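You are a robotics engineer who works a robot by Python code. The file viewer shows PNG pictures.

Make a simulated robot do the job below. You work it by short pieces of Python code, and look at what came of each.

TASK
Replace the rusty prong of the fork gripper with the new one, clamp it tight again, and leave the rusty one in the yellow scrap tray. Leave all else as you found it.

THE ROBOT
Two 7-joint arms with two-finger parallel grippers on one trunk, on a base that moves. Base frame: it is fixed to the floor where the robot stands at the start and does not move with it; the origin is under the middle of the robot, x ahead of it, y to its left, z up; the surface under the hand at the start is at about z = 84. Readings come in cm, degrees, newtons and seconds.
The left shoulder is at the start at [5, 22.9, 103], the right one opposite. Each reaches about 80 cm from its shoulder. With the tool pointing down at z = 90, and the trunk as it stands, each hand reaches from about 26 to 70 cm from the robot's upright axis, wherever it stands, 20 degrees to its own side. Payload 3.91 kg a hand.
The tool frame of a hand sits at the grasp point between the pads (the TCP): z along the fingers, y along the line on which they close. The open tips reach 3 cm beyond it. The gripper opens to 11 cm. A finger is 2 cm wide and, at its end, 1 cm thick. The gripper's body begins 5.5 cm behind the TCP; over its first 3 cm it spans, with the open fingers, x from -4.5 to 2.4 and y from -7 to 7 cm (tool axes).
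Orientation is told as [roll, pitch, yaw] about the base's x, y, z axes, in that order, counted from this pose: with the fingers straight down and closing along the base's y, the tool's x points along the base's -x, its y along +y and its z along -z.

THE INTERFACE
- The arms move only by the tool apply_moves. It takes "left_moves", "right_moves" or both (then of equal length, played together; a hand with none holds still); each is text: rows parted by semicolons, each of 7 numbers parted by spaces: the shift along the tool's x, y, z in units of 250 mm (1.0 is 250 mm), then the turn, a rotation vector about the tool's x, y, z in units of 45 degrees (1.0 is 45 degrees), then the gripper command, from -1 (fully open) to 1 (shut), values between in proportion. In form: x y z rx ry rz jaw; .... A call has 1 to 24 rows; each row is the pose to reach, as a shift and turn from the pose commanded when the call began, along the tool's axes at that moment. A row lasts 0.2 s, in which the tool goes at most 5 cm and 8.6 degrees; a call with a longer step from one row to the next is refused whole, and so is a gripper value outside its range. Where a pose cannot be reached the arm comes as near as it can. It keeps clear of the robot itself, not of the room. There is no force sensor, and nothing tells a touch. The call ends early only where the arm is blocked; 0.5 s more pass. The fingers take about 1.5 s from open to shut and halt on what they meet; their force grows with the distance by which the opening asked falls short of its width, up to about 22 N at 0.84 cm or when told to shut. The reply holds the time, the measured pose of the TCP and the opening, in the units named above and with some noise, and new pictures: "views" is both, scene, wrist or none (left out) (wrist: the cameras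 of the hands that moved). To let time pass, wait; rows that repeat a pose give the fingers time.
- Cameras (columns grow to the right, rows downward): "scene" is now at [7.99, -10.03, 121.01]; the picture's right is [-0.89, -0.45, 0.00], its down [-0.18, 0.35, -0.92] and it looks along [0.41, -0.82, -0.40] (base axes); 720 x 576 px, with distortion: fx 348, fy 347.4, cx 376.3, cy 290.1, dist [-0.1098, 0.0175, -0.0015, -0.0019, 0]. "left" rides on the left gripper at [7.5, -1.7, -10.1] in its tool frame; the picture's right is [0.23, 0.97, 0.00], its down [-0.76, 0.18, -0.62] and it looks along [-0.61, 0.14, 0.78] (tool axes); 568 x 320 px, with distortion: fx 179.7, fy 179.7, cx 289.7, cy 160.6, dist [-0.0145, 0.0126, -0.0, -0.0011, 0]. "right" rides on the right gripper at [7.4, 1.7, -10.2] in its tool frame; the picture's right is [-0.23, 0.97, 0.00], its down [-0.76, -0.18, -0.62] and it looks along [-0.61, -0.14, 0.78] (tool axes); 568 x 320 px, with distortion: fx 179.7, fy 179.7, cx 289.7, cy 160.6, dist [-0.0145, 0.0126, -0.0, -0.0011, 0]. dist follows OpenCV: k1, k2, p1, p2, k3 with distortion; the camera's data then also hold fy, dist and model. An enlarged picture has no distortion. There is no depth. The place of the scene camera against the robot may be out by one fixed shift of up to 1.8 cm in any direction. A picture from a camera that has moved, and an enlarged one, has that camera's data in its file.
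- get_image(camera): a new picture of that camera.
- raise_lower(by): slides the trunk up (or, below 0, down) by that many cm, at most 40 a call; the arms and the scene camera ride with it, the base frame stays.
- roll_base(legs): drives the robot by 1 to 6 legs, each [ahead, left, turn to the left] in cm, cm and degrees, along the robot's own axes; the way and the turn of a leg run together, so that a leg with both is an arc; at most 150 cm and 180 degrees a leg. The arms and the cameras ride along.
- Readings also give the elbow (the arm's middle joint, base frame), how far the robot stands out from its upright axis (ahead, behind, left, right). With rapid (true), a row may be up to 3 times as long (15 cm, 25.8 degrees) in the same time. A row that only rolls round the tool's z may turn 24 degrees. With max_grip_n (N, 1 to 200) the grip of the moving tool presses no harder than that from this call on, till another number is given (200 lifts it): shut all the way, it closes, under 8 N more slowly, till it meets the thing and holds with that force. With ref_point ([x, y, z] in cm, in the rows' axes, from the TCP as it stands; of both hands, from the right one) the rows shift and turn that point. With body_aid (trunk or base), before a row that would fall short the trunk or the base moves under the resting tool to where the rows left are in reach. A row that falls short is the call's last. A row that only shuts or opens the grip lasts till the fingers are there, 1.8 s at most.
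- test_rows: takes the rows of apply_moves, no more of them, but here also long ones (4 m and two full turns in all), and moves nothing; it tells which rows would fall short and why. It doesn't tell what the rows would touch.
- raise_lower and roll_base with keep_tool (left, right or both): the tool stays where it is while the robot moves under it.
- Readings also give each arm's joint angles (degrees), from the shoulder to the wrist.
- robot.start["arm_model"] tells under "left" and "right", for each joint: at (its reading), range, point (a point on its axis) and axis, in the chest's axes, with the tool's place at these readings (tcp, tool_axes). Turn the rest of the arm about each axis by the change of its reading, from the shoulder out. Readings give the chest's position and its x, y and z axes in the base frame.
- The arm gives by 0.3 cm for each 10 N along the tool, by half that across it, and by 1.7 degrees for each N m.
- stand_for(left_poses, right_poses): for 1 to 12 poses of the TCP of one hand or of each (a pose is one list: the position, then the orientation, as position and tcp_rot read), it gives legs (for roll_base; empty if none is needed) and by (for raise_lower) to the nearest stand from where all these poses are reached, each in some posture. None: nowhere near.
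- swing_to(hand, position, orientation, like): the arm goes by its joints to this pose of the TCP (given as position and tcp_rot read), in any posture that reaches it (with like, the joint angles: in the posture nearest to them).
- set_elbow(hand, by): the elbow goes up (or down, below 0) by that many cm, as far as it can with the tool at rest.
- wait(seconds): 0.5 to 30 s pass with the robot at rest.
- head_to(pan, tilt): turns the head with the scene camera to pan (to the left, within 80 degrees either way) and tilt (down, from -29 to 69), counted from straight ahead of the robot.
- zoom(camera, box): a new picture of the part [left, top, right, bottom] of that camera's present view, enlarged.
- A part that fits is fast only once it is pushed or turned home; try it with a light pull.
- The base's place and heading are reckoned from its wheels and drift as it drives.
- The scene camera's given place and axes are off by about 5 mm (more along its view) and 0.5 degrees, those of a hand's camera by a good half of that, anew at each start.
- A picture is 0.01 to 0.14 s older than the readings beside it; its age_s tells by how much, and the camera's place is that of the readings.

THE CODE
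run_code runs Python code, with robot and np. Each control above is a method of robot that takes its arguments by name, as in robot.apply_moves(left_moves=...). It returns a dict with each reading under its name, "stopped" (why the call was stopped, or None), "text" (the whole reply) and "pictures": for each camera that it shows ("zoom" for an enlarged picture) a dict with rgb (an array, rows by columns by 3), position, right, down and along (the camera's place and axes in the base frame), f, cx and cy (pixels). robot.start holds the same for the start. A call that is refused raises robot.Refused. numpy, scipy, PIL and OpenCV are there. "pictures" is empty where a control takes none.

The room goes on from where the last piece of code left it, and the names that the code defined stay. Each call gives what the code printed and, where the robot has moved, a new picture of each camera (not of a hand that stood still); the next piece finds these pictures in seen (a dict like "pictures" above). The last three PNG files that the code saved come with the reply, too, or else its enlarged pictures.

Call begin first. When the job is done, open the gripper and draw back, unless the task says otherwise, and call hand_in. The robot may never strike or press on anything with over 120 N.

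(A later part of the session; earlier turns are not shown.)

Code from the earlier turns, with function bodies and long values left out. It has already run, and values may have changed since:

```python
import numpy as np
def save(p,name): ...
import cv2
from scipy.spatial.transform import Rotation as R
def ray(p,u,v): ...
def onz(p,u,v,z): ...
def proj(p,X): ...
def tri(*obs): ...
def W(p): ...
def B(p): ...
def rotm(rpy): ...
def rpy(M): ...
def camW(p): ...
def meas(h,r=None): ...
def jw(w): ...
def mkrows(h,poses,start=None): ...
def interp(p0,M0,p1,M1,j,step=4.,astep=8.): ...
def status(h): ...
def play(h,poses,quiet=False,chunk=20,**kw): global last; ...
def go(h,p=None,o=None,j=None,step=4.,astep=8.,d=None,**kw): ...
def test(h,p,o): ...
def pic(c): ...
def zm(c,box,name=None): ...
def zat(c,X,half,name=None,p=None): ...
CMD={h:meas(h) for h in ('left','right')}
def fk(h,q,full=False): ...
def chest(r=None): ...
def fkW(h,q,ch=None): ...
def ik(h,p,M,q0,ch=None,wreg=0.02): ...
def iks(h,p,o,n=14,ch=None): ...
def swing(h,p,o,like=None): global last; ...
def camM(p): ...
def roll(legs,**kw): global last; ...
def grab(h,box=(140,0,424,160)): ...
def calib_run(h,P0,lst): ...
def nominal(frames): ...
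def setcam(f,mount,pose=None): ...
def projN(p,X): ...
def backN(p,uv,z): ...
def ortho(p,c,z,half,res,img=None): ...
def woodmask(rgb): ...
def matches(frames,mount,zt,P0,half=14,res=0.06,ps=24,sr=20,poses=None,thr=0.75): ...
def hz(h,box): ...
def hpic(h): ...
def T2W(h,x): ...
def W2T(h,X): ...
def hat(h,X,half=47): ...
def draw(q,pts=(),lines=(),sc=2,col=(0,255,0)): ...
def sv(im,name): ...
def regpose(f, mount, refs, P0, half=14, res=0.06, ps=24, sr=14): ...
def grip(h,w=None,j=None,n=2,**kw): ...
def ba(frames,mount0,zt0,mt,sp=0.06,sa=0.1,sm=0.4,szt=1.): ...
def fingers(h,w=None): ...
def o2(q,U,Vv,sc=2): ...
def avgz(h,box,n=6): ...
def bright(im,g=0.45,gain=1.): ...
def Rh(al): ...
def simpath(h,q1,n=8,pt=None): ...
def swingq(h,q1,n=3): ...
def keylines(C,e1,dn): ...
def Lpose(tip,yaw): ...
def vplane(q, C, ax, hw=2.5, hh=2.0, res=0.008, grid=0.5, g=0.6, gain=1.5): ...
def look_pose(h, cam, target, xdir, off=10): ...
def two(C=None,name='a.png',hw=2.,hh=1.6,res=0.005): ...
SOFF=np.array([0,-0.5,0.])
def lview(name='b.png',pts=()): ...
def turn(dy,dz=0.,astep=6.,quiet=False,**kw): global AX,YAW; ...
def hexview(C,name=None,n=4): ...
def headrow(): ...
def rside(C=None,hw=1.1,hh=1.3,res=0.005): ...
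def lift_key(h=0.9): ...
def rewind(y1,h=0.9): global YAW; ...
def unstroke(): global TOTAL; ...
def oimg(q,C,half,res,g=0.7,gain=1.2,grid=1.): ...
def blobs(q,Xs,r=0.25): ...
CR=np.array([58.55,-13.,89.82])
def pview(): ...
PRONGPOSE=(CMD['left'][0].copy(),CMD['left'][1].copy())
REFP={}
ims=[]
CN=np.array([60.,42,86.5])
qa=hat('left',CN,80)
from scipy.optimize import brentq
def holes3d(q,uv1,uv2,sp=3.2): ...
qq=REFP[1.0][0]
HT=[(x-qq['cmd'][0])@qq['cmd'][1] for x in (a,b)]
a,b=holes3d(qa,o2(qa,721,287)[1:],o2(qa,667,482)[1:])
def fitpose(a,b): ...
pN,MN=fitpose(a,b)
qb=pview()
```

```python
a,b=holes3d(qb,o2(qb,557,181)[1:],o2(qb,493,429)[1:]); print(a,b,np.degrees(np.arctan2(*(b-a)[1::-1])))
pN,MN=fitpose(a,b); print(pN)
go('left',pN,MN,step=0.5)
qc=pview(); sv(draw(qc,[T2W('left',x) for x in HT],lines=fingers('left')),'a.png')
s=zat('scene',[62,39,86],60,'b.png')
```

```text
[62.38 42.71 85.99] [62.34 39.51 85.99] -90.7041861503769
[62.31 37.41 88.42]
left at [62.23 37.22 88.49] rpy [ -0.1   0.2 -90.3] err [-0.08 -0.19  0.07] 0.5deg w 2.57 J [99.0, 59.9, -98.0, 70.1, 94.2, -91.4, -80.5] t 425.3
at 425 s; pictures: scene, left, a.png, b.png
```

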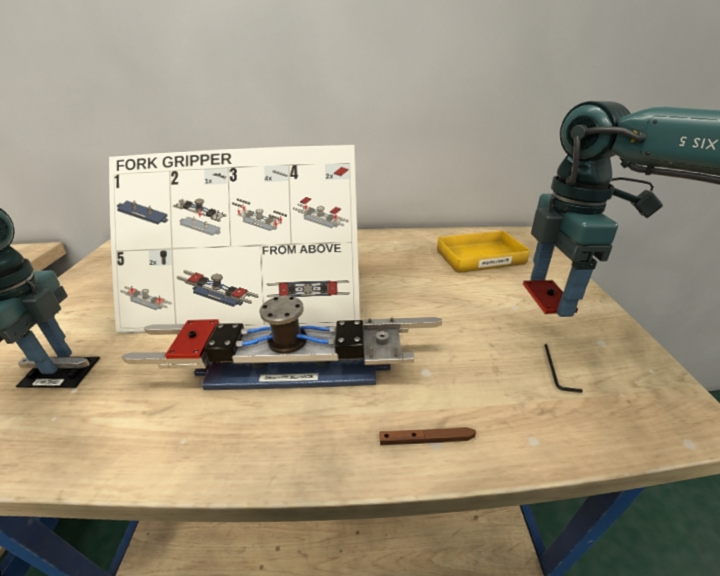

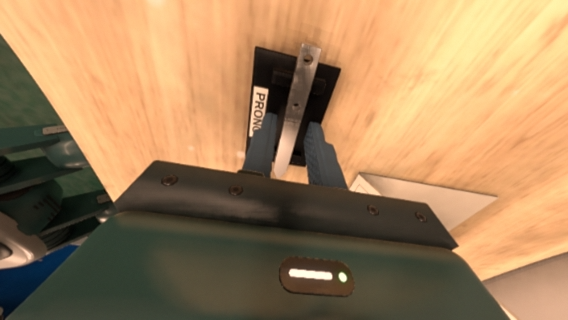

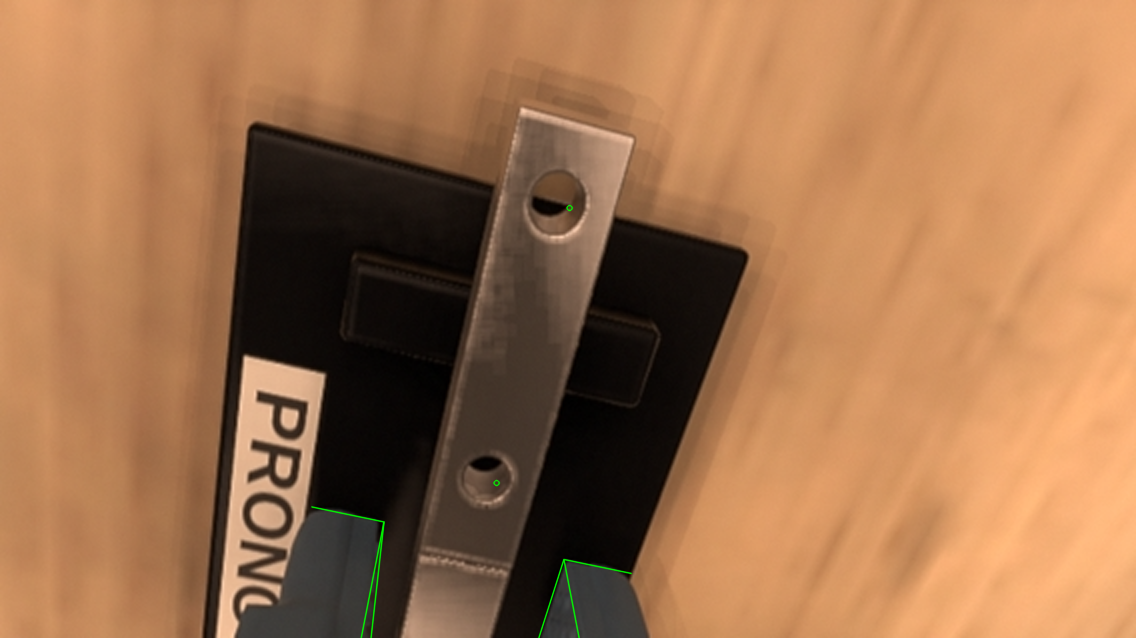

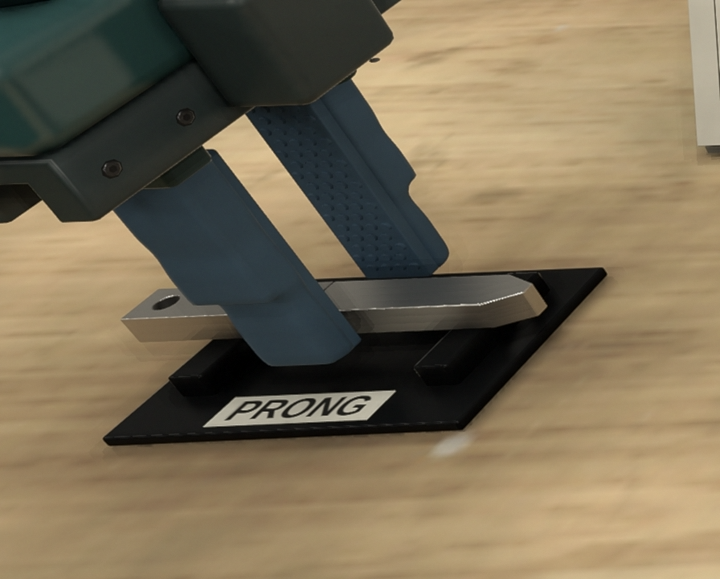

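```python
go('left',CMD['left'][0]+CMD['left'][1]@np.array([0.04,-0.09,0.0]),quiet=True)
grip('left',1.6,n=2,quiet=True); grip('left',j=1,n=3)
go('left',d=[0,0,2],step=0.5,quiet=True)
qd=pview(); sv(draw(qd,[T2W('left',x) for x in HT],lines=fingers('left')),'a.png')
go('left',d=[-2,0,10],step=3)
s=zat('scene',[62,39,86],60,'b.png')
```

```text
left at [62.08 37.42 88.39] rpy [  0.    0.1 -90.7] err [-0.14 -0.03 -0.03] 0.1deg w 1.27 J [99.0, 60.1, -97.9, 70.5, 94.2, -91.4, -80.7] t 427.6
left at [ 60.15  37.29 100.56] rpy [  0.    0.1 -90.7] err [-0.07 -0.16  0.14] 0.1deg w 1.27 J [111.7, 59.1, -94.3, 68.7, 95.2, -107.5, -80.8] t 430.1
at 430 s; pictures: scene, left, a.png, b.png
```

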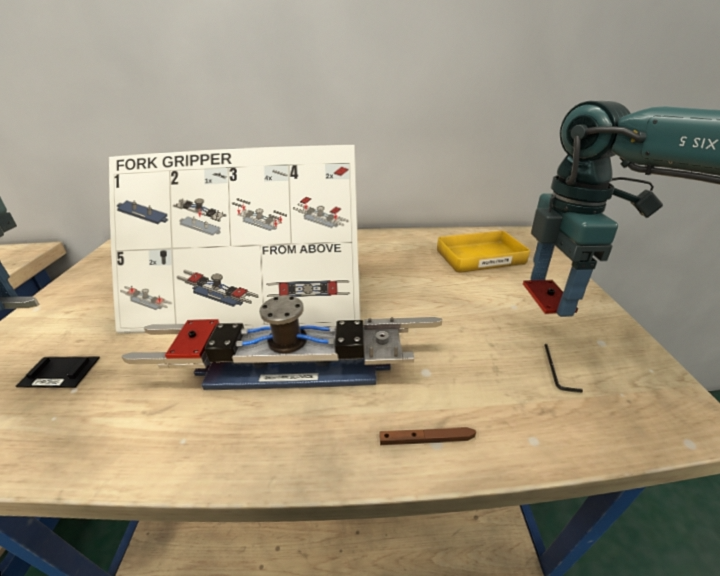

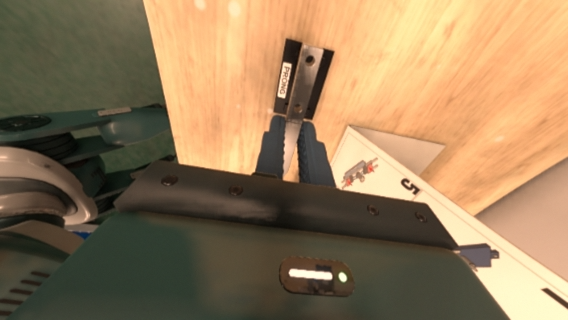

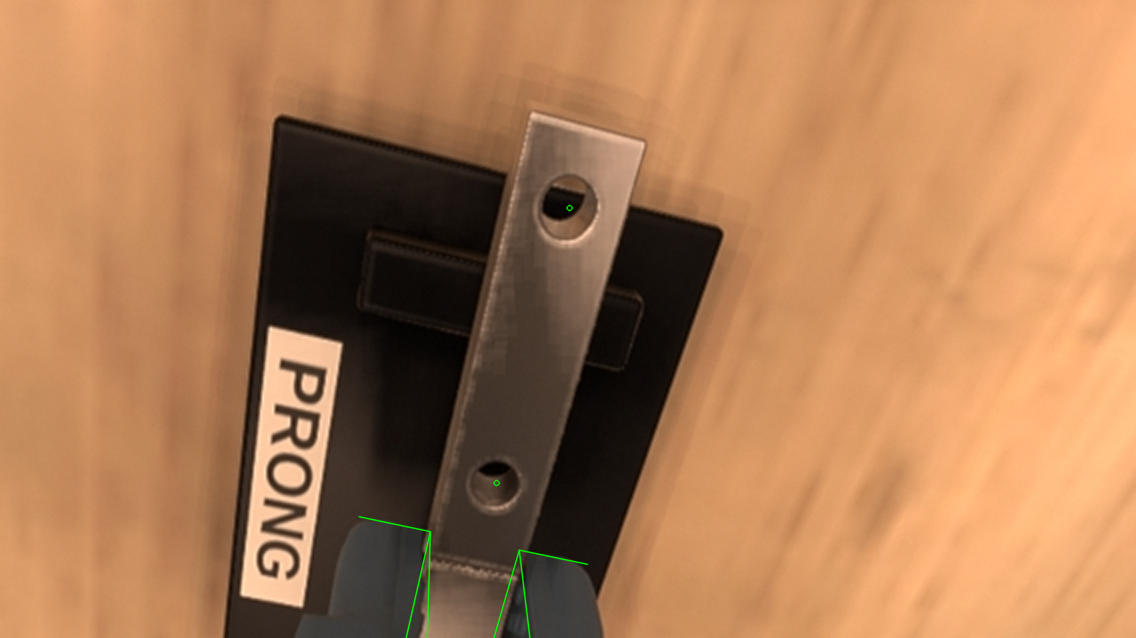

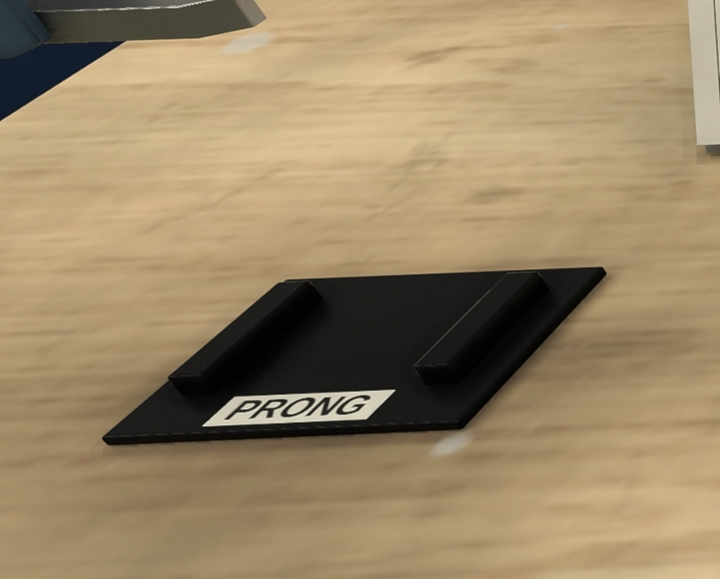

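```python
go('left',[54,15,101],step=3,quiet=True)
go('left',[56,-15,101],PRONGPOSE[1],step=3,quiet=True)
go('left',PRONGPOSE[0]+[0,0,3],step=1.5,quiet=True)
go('left',PRONGPOSE[0]+[0,0,1.9],step=0.3)
def shift(qa,qb,C,half=1.2,res=0.008,sr=50):
    # offset (in bench axes) of what qb shows against qa, both laid on the plane of C with qa's camera
    qq=dict(qa); qq['rgb']=qb['rgb']
    A=cv2.cvtColor(ortho(qa,C,C[2],half,res)[0],cv2.COLOR_RGB2GRAY).astype(np.float32)
    Bm=cv2.cvtColor(ortho(qq,C,C[2],half+sr*res,res)[0],cv2.COLOR_RGB2GRAY).astype(np.float32)
    hp=lambda x:cv2.GaussianBlur(x,(0,0),1.5)-cv2.GaussianBlur(x,(0,0),10)
    c=cv2.matchTemplate(hp(Bm),hp(A),cv2.TM_CCOEFF_NORMED); y,x=np.unravel_index(c.argmax(),c.shape)
    return np.array([-(y-(c.shape[0]-1)/2)*res,-(x-(c.shape[1]-1)/2)*res]),round(float(c.max()),2)
qe=pview(); se=zat('scene',CR+[0,-2,0],50)
for C in ([61.5,-12,89.7],[64.5,-13.6,89.8],[59.7,-8.5,90.2]): print(shift(REFP[1.9][0],qe,np.array(C),half=0.8))
sv(np.hstack([draw(REFP[1.9][0])[:,300:],draw(qe)[:,300:]]),'a.png'); sv(np.hstack([REFP[1.9][1]['rgb'],se['rgb']]),'b.png')
```

```text
left at [ 58.23 -15.64  93.96] rpy [ -0.2   0.2 -91.3] err [-0.16 -0.04  0.01] 0.3deg w 1.27 J [105.9, -2.8, -96.0, 65.5, 107.3, -90.8, -23.8] t 437.4
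(array([0.11, 0.04]), 0.95)
(array([0.1 , 0.04]), 0.96)
(array([0.13, 0.03]), 0.99)
at 437 s; pictures: scene, left, a.png, b.png
```

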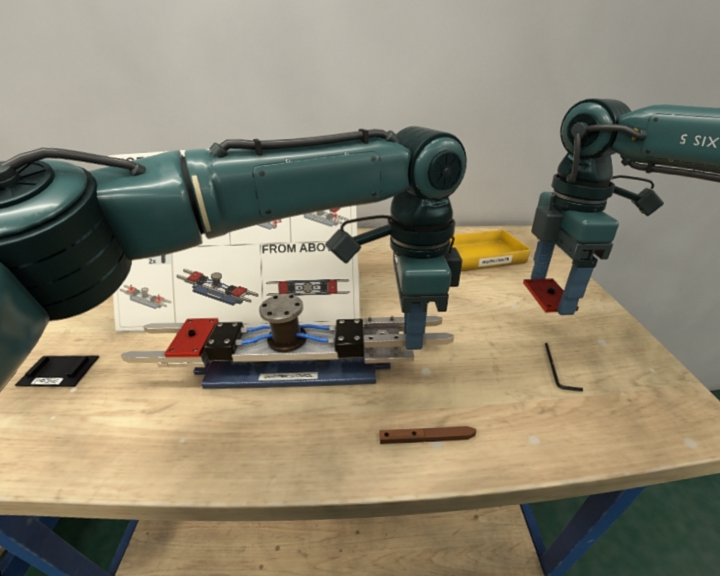

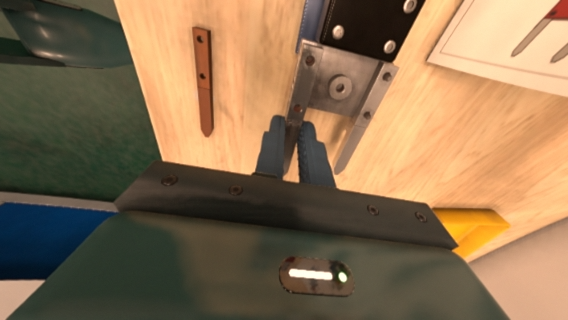

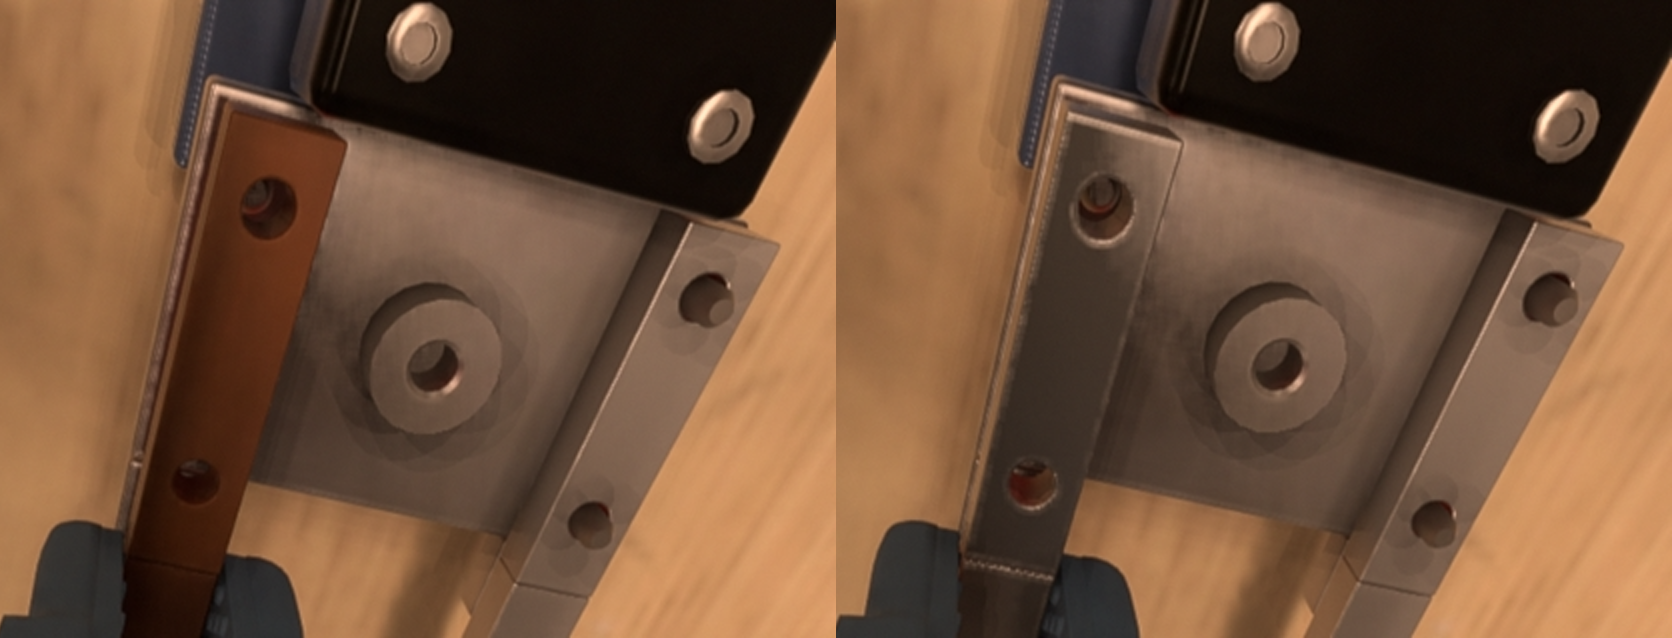

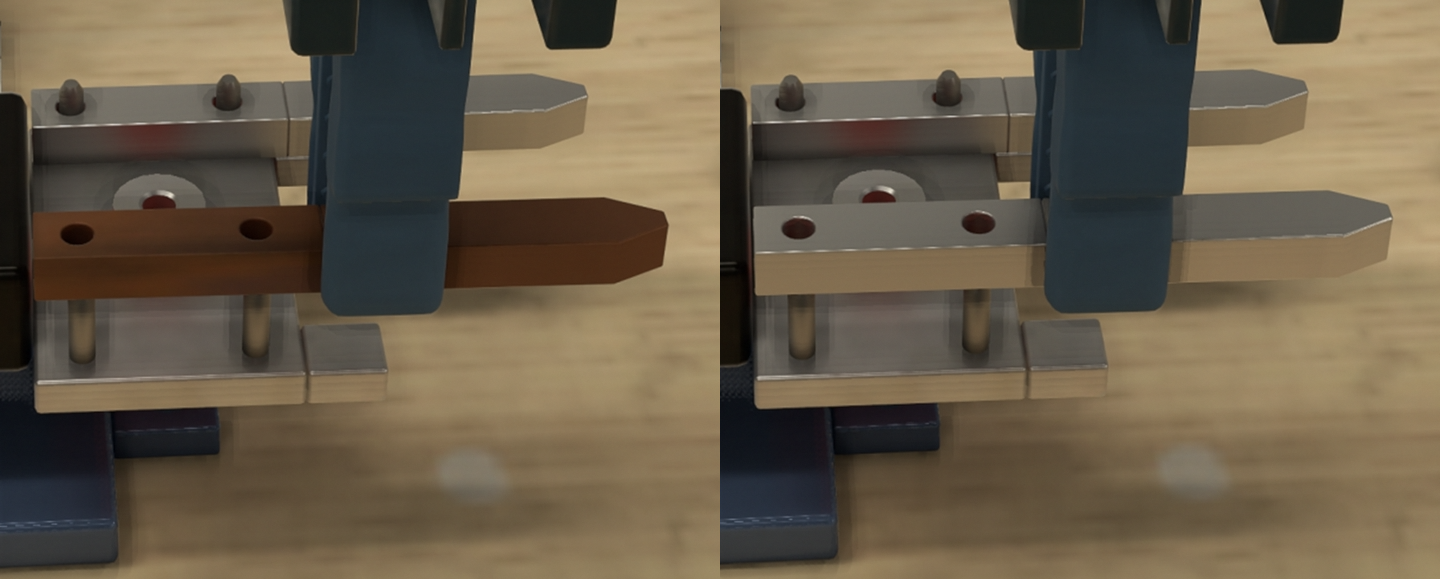

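```python
go('left',d=[0.09,0.04,-0.1],quiet=True)
qe=pview(); print(shift(REFP[1.9][0],qe,np.array([61.5,-12,89.7]),half=0.8))
ims=[]
for hgt in (1.5,1.0):
    go('left',[*CMD['left'][0][:2],PRONGPOSE[0][2]+hgt],step=0.1)
    qe=pview(); se=zat('scene',CR+[0,-2,0],50); print(hgt,shift(REFP[hgt][0],qe,np.array([61.5,-12,89.7]),half=0.8)); ims.append((qe,se))
    if meas('left')[0][2]-CMD['left'][0][2]>0.3: break
sv(np.hstack([draw(x[0])[:,300:] for x in ims]),'a.png'); sv(np.hstack([x[1]['rgb'] for x in ims]),'b.png')
```

```text
(array([ 0.11, -0.  ]), 0.95)
left at [ 58.44 -15.49  93.71] rpy [ -0.1   0.5 -91.1] err [-0.04  0.07  0.16] 0.5deg w 1.27 J [105.6, -2.7, -96.2, 65.6, 107.0, -90.7, -23.7] t 438.9
1.5 (array([-0.  , -0.08]), 0.95)
left at [ 58.26 -15.49  93.45] rpy [  0.1   0.3 -91.2] err [-0.22  0.07  0.4 ] 0.3deg w 1.27 J [105.4, -2.6, -96.2, 65.9, 106.6, -90.4, -23.6] t 439.9
1.0 (array([-0.17,  0.02]), 0.86)
at 440 s; pictures: scene, left, a.png, b.png
```

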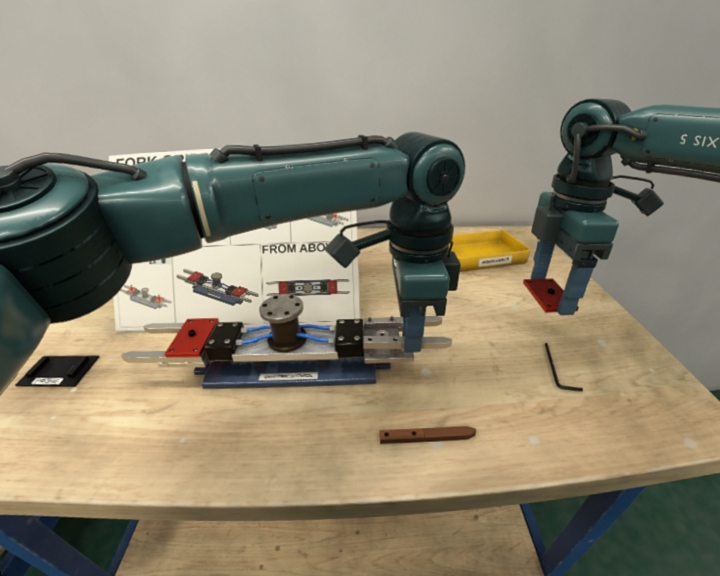

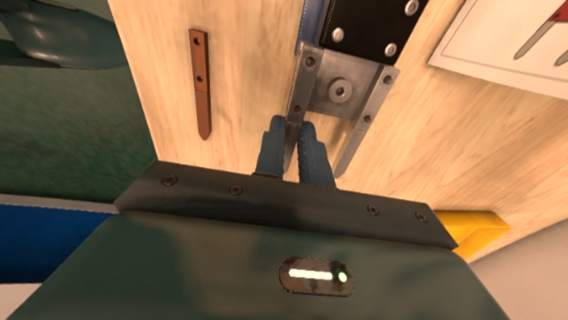

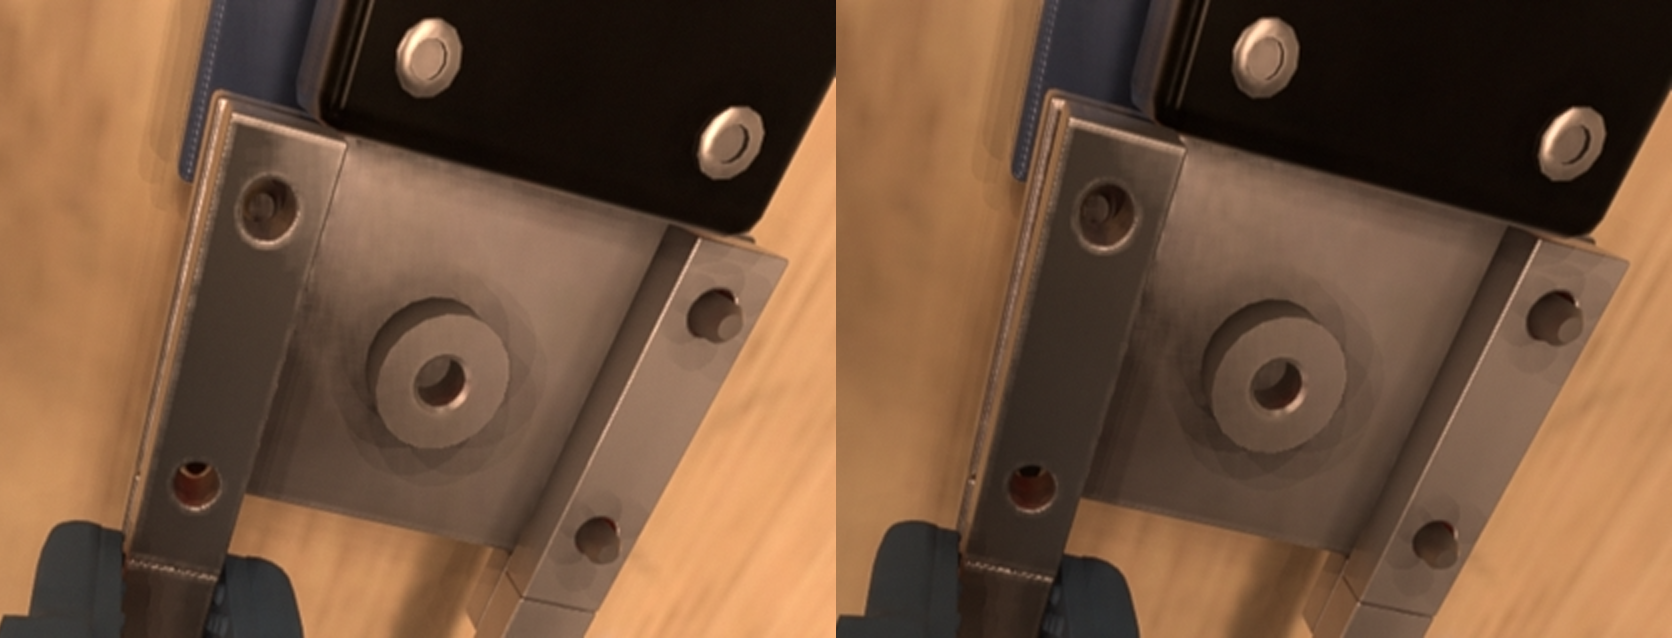

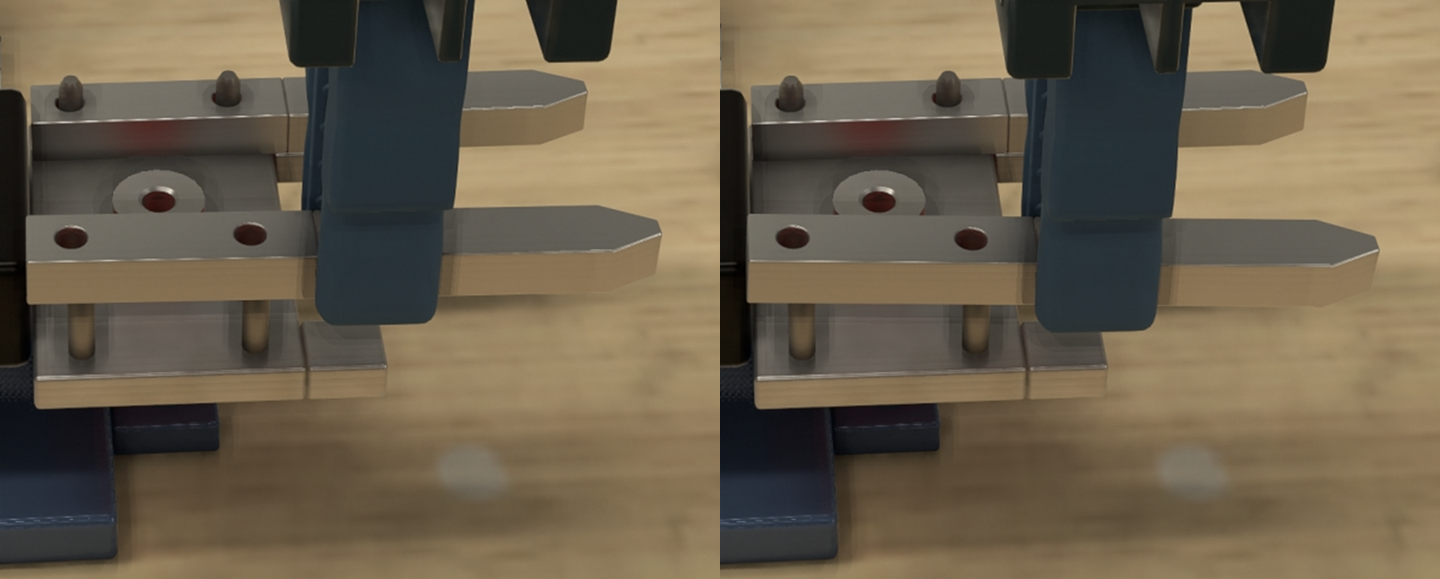

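```python
go('left',[*CMD['left'][0][:2],PRONGPOSE[0][2]+2.4],step=0.2)
qe=pview(); se=zat('scene',CR+[0,-2,0],50)
sv(draw(qe,[T2W('left',x) for x in HT]),'a.png'); 
def sview(q,C,hw=6.5,hh=2.2,res=0.008):
    s2=dict(q); s2['position']=q['position']+SOFF; return vplane(s2,C,[0,-1,0],hw,hh,res,g=0.8,gain=1.1)
C0=np.array([57.8,-15,90.5])
sv(np.vstack([sview(REFP[1.9][1],C0),sview(se,C0)]),'b.png')
```

```text
left at [ 58.48 -15.47  94.45] rpy [ -0.2   0.  -91.3] err [0.   0.09 0.  ] 0.2deg w 1.27 J [106.0, -2.7, -95.3, 65.0, 107.0, -91.5, -24.1] t 441.8
at 442 s; pictures: scene, left, a.png, b.png
```

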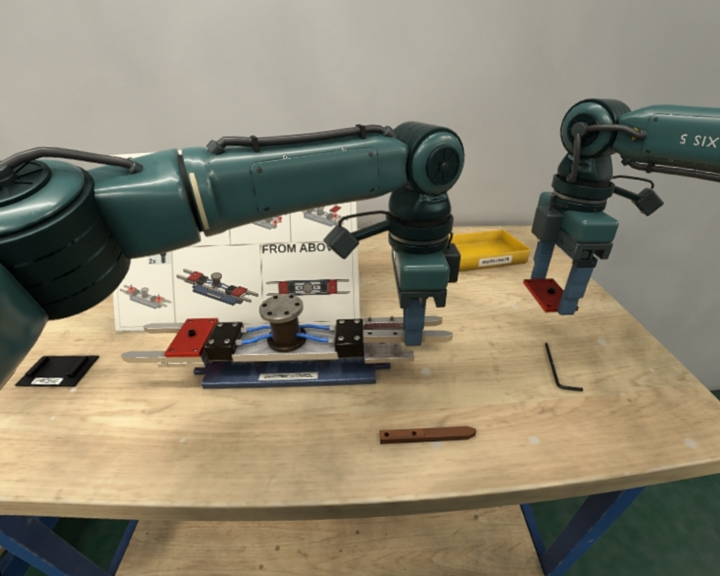

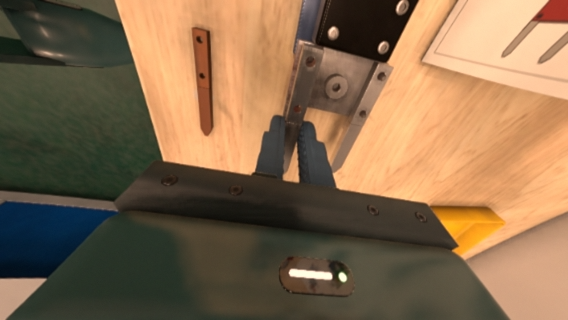

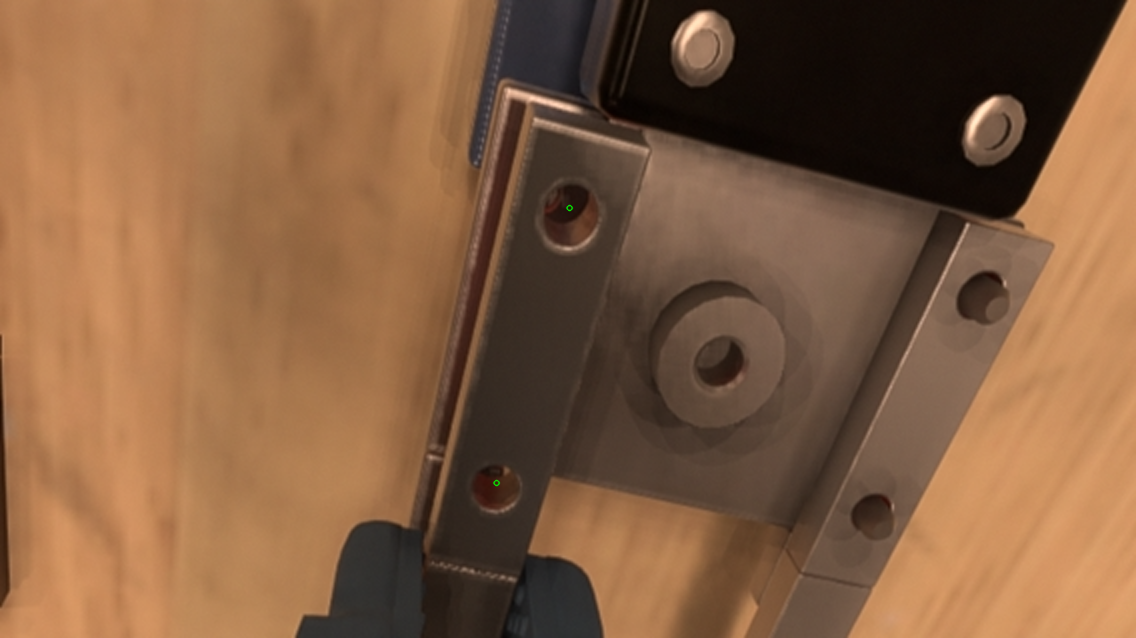

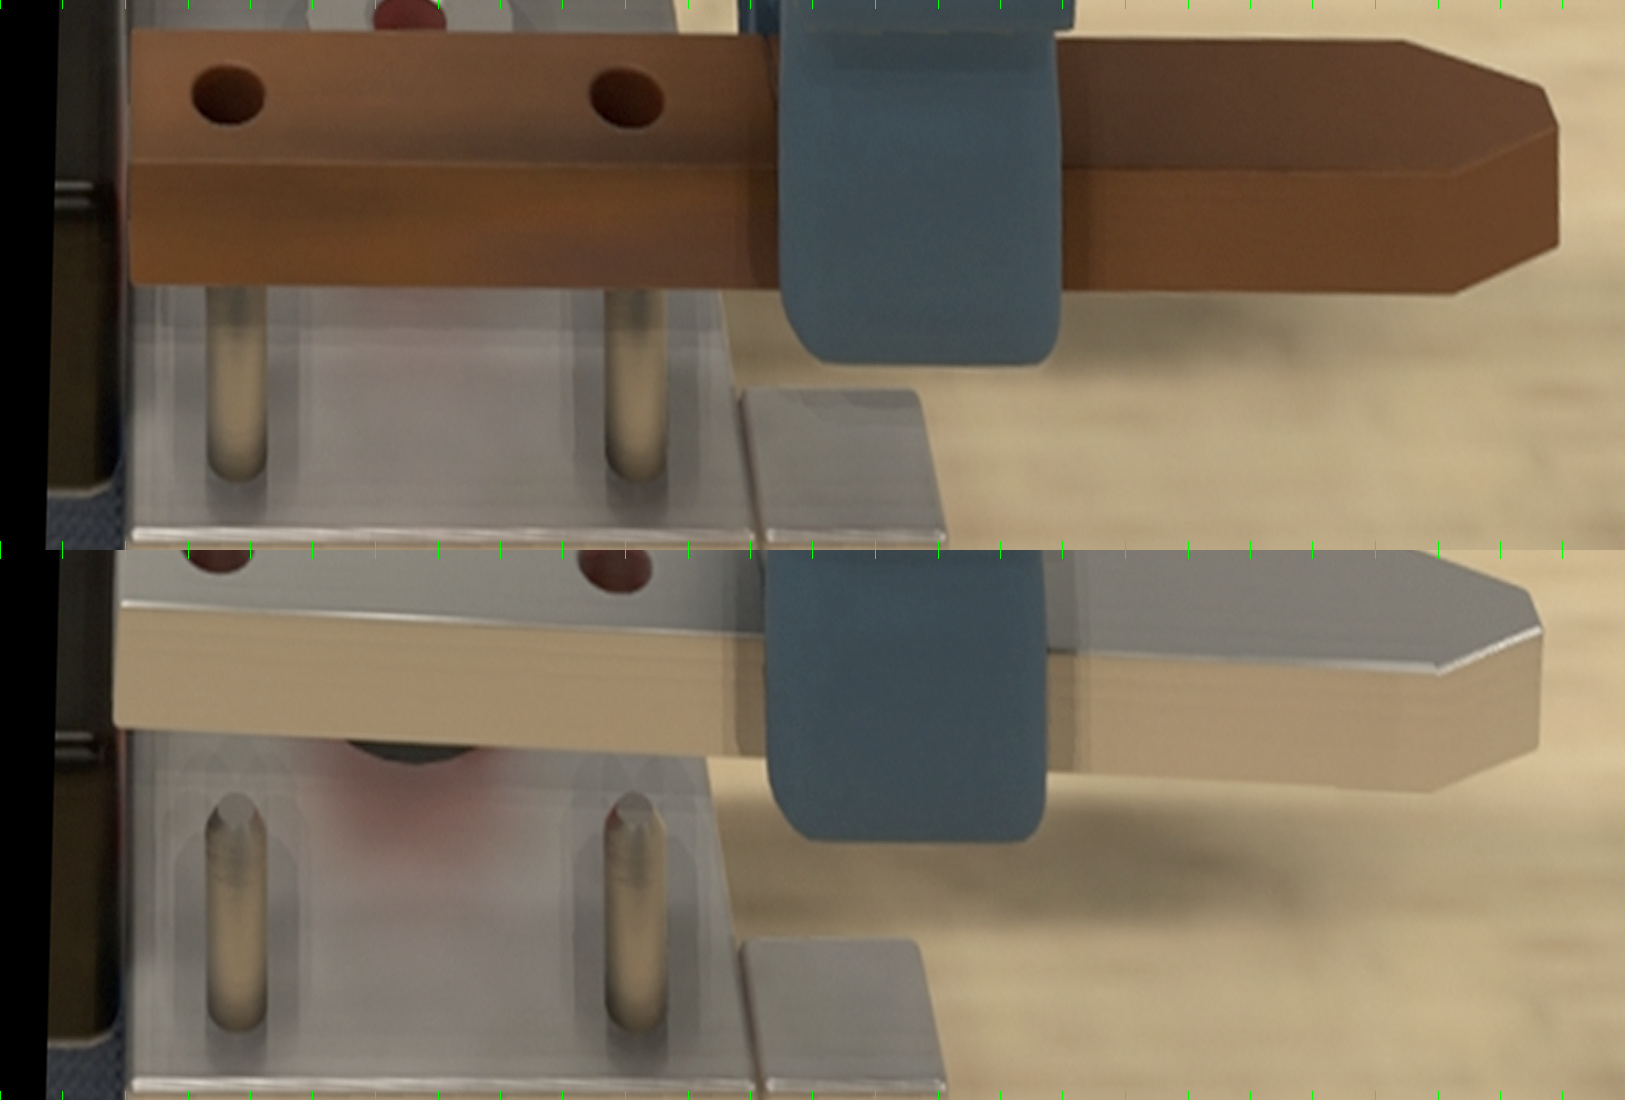

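```python
piv=T2W('left',[0,0,2.8]); Mn=R.from_euler('x',-2.5,degrees=True).as_matrix()@CMD['left'][1]
go('left',piv-Mn@np.array([0,0,2.8])+[-0.03,-0.2,0],Mn,astep=0.7,quiet=True)
go('left',d=[0,0,-0.45],step=0.15)
def pcheck():
    qe=pview(); se=zat('scene',CR+[0,-2,0],50)
    sv(bright(draw(qe)[:,300:],0.8,1.2),'a.png'); sv(sview(se,C0+[0,0,0.3],hh=2.6),'b.png'); return qe,se
pcheck();
```

```text
left at [ 58.29 -15.72  93.96] rpy [ -0.1  -2.3 -91.2] err [-0.16 -0.09 -0.04] 0.3deg w 1.27 J [104.9, -1.3, -94.6, 66.9, 106.7, -89.4, -23.6] t 443.9
at 444 s; pictures: scene, left, a.png, b.png
```

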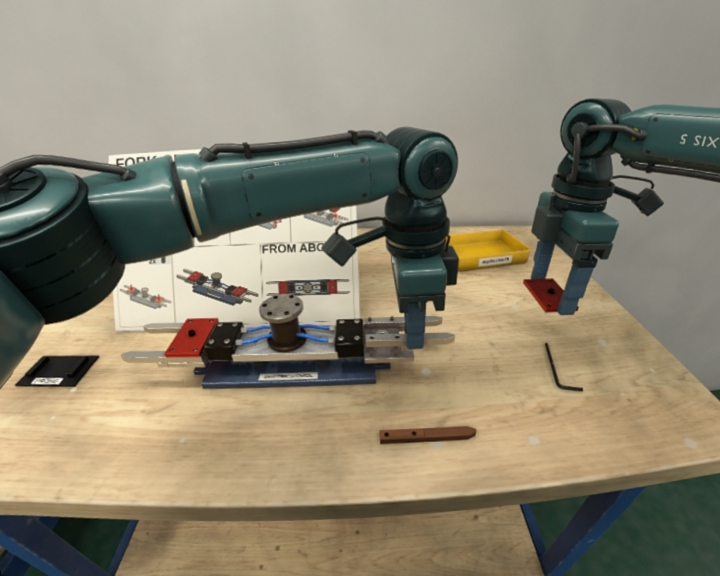

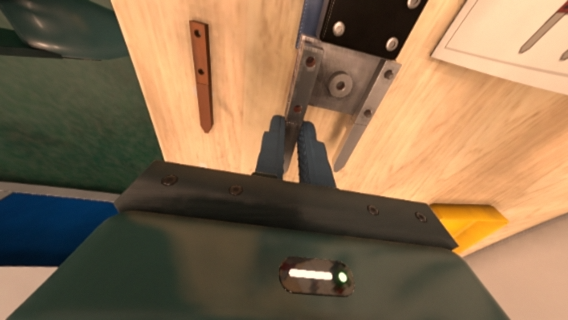

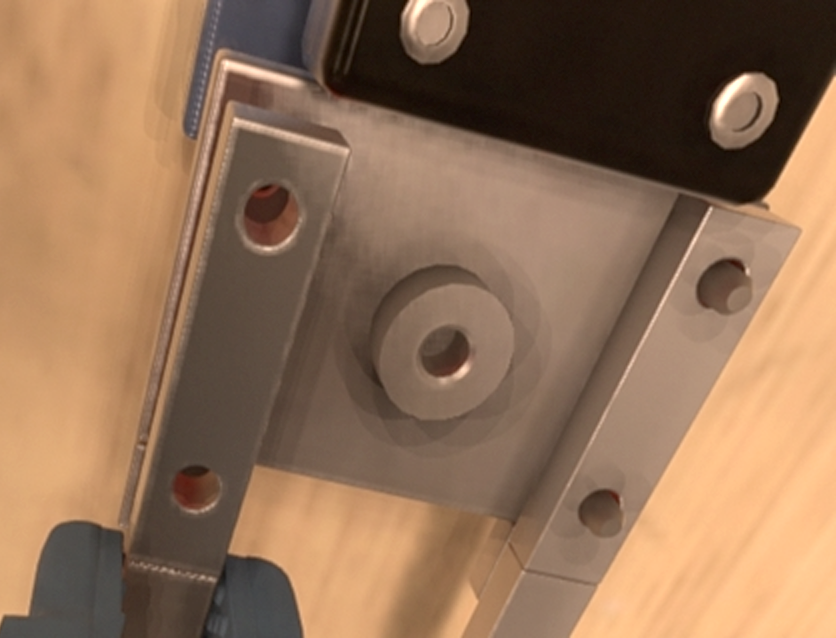

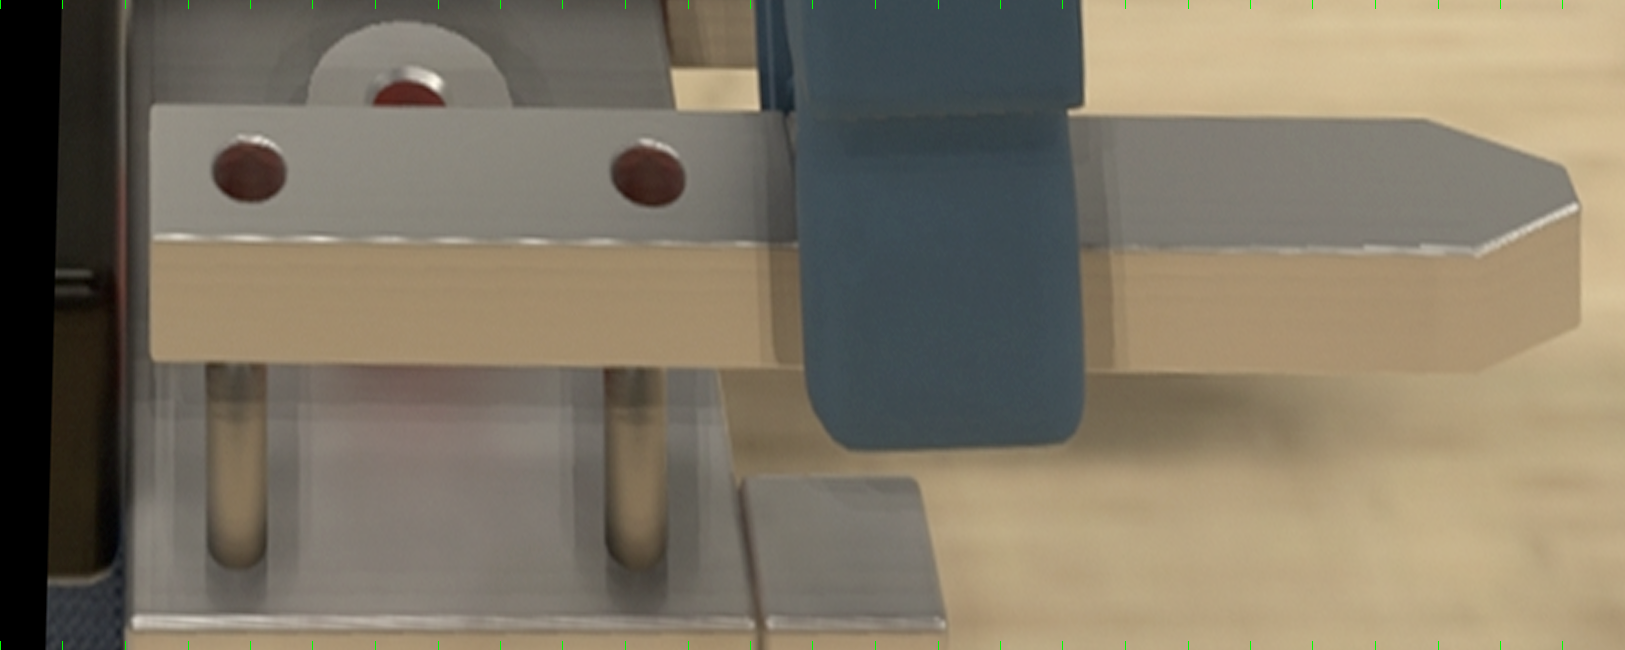

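```python
go('left',d=[0.05,0.06,-0.4],step=0.1)
pcheck();
```

```text
left at [ 58.48 -15.68  93.8 ] rpy [ -0.2  -2.3 -91.2] err [-0.02 -0.1   0.2 ] 0.3deg w 1.27 J [105.2, -1.1, -95.7, 67.2, 107.4, -88.4, -23.7] t 445.0
at 445 s; pictures: scene, a.png, b.png
```

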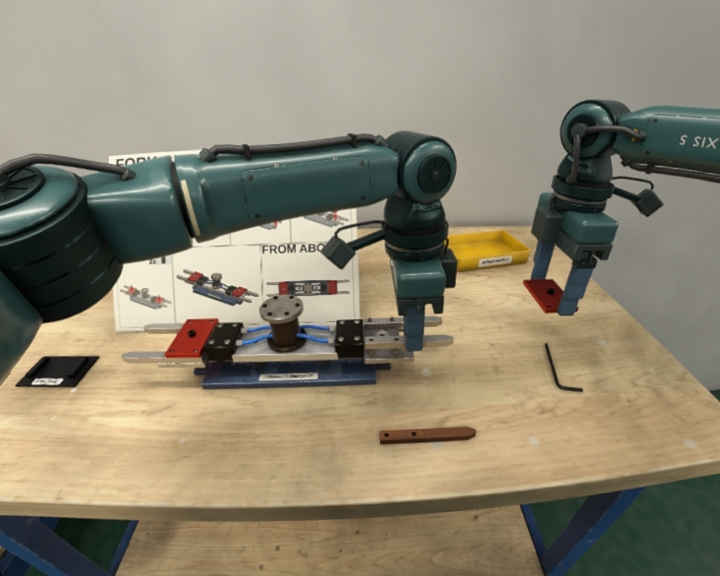

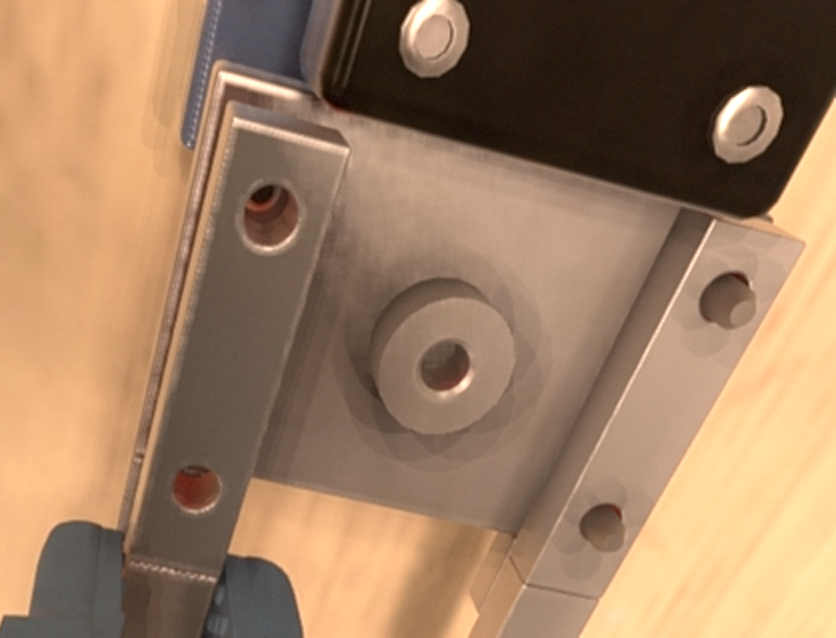

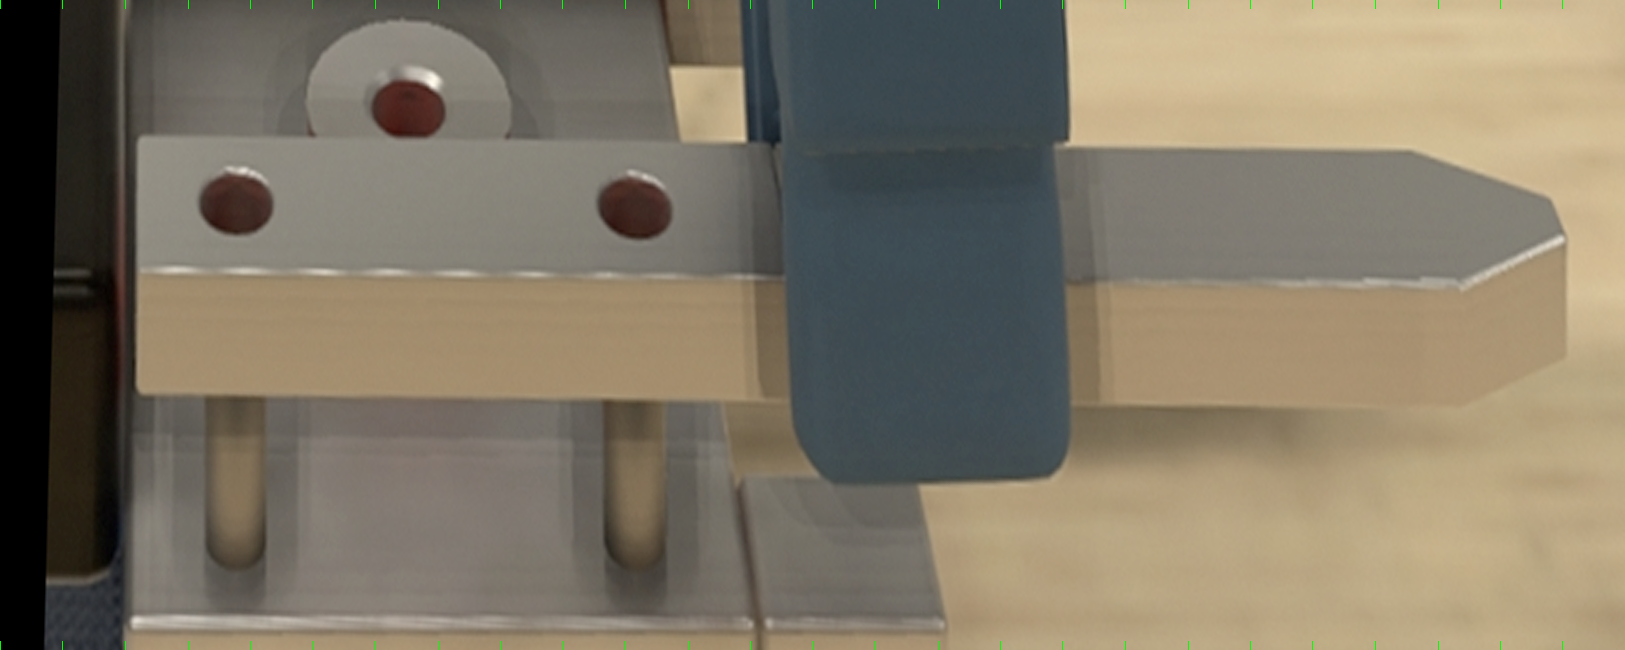

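```python
go('left',d=[0,-0.01,-0.45],step=0.1)
pcheck();
```

```text
left at [ 58.42 -15.7   93.23] rpy [ -0.2  -2.3 -91.2] err [-0.08 -0.11  0.08] 0.3deg w 1.27 J [104.7, -0.9, -95.9, 67.6, 107.0, -88.0, -23.5] t 446.4
at 446 s; pictures: scene, left, a.png, b.png
```

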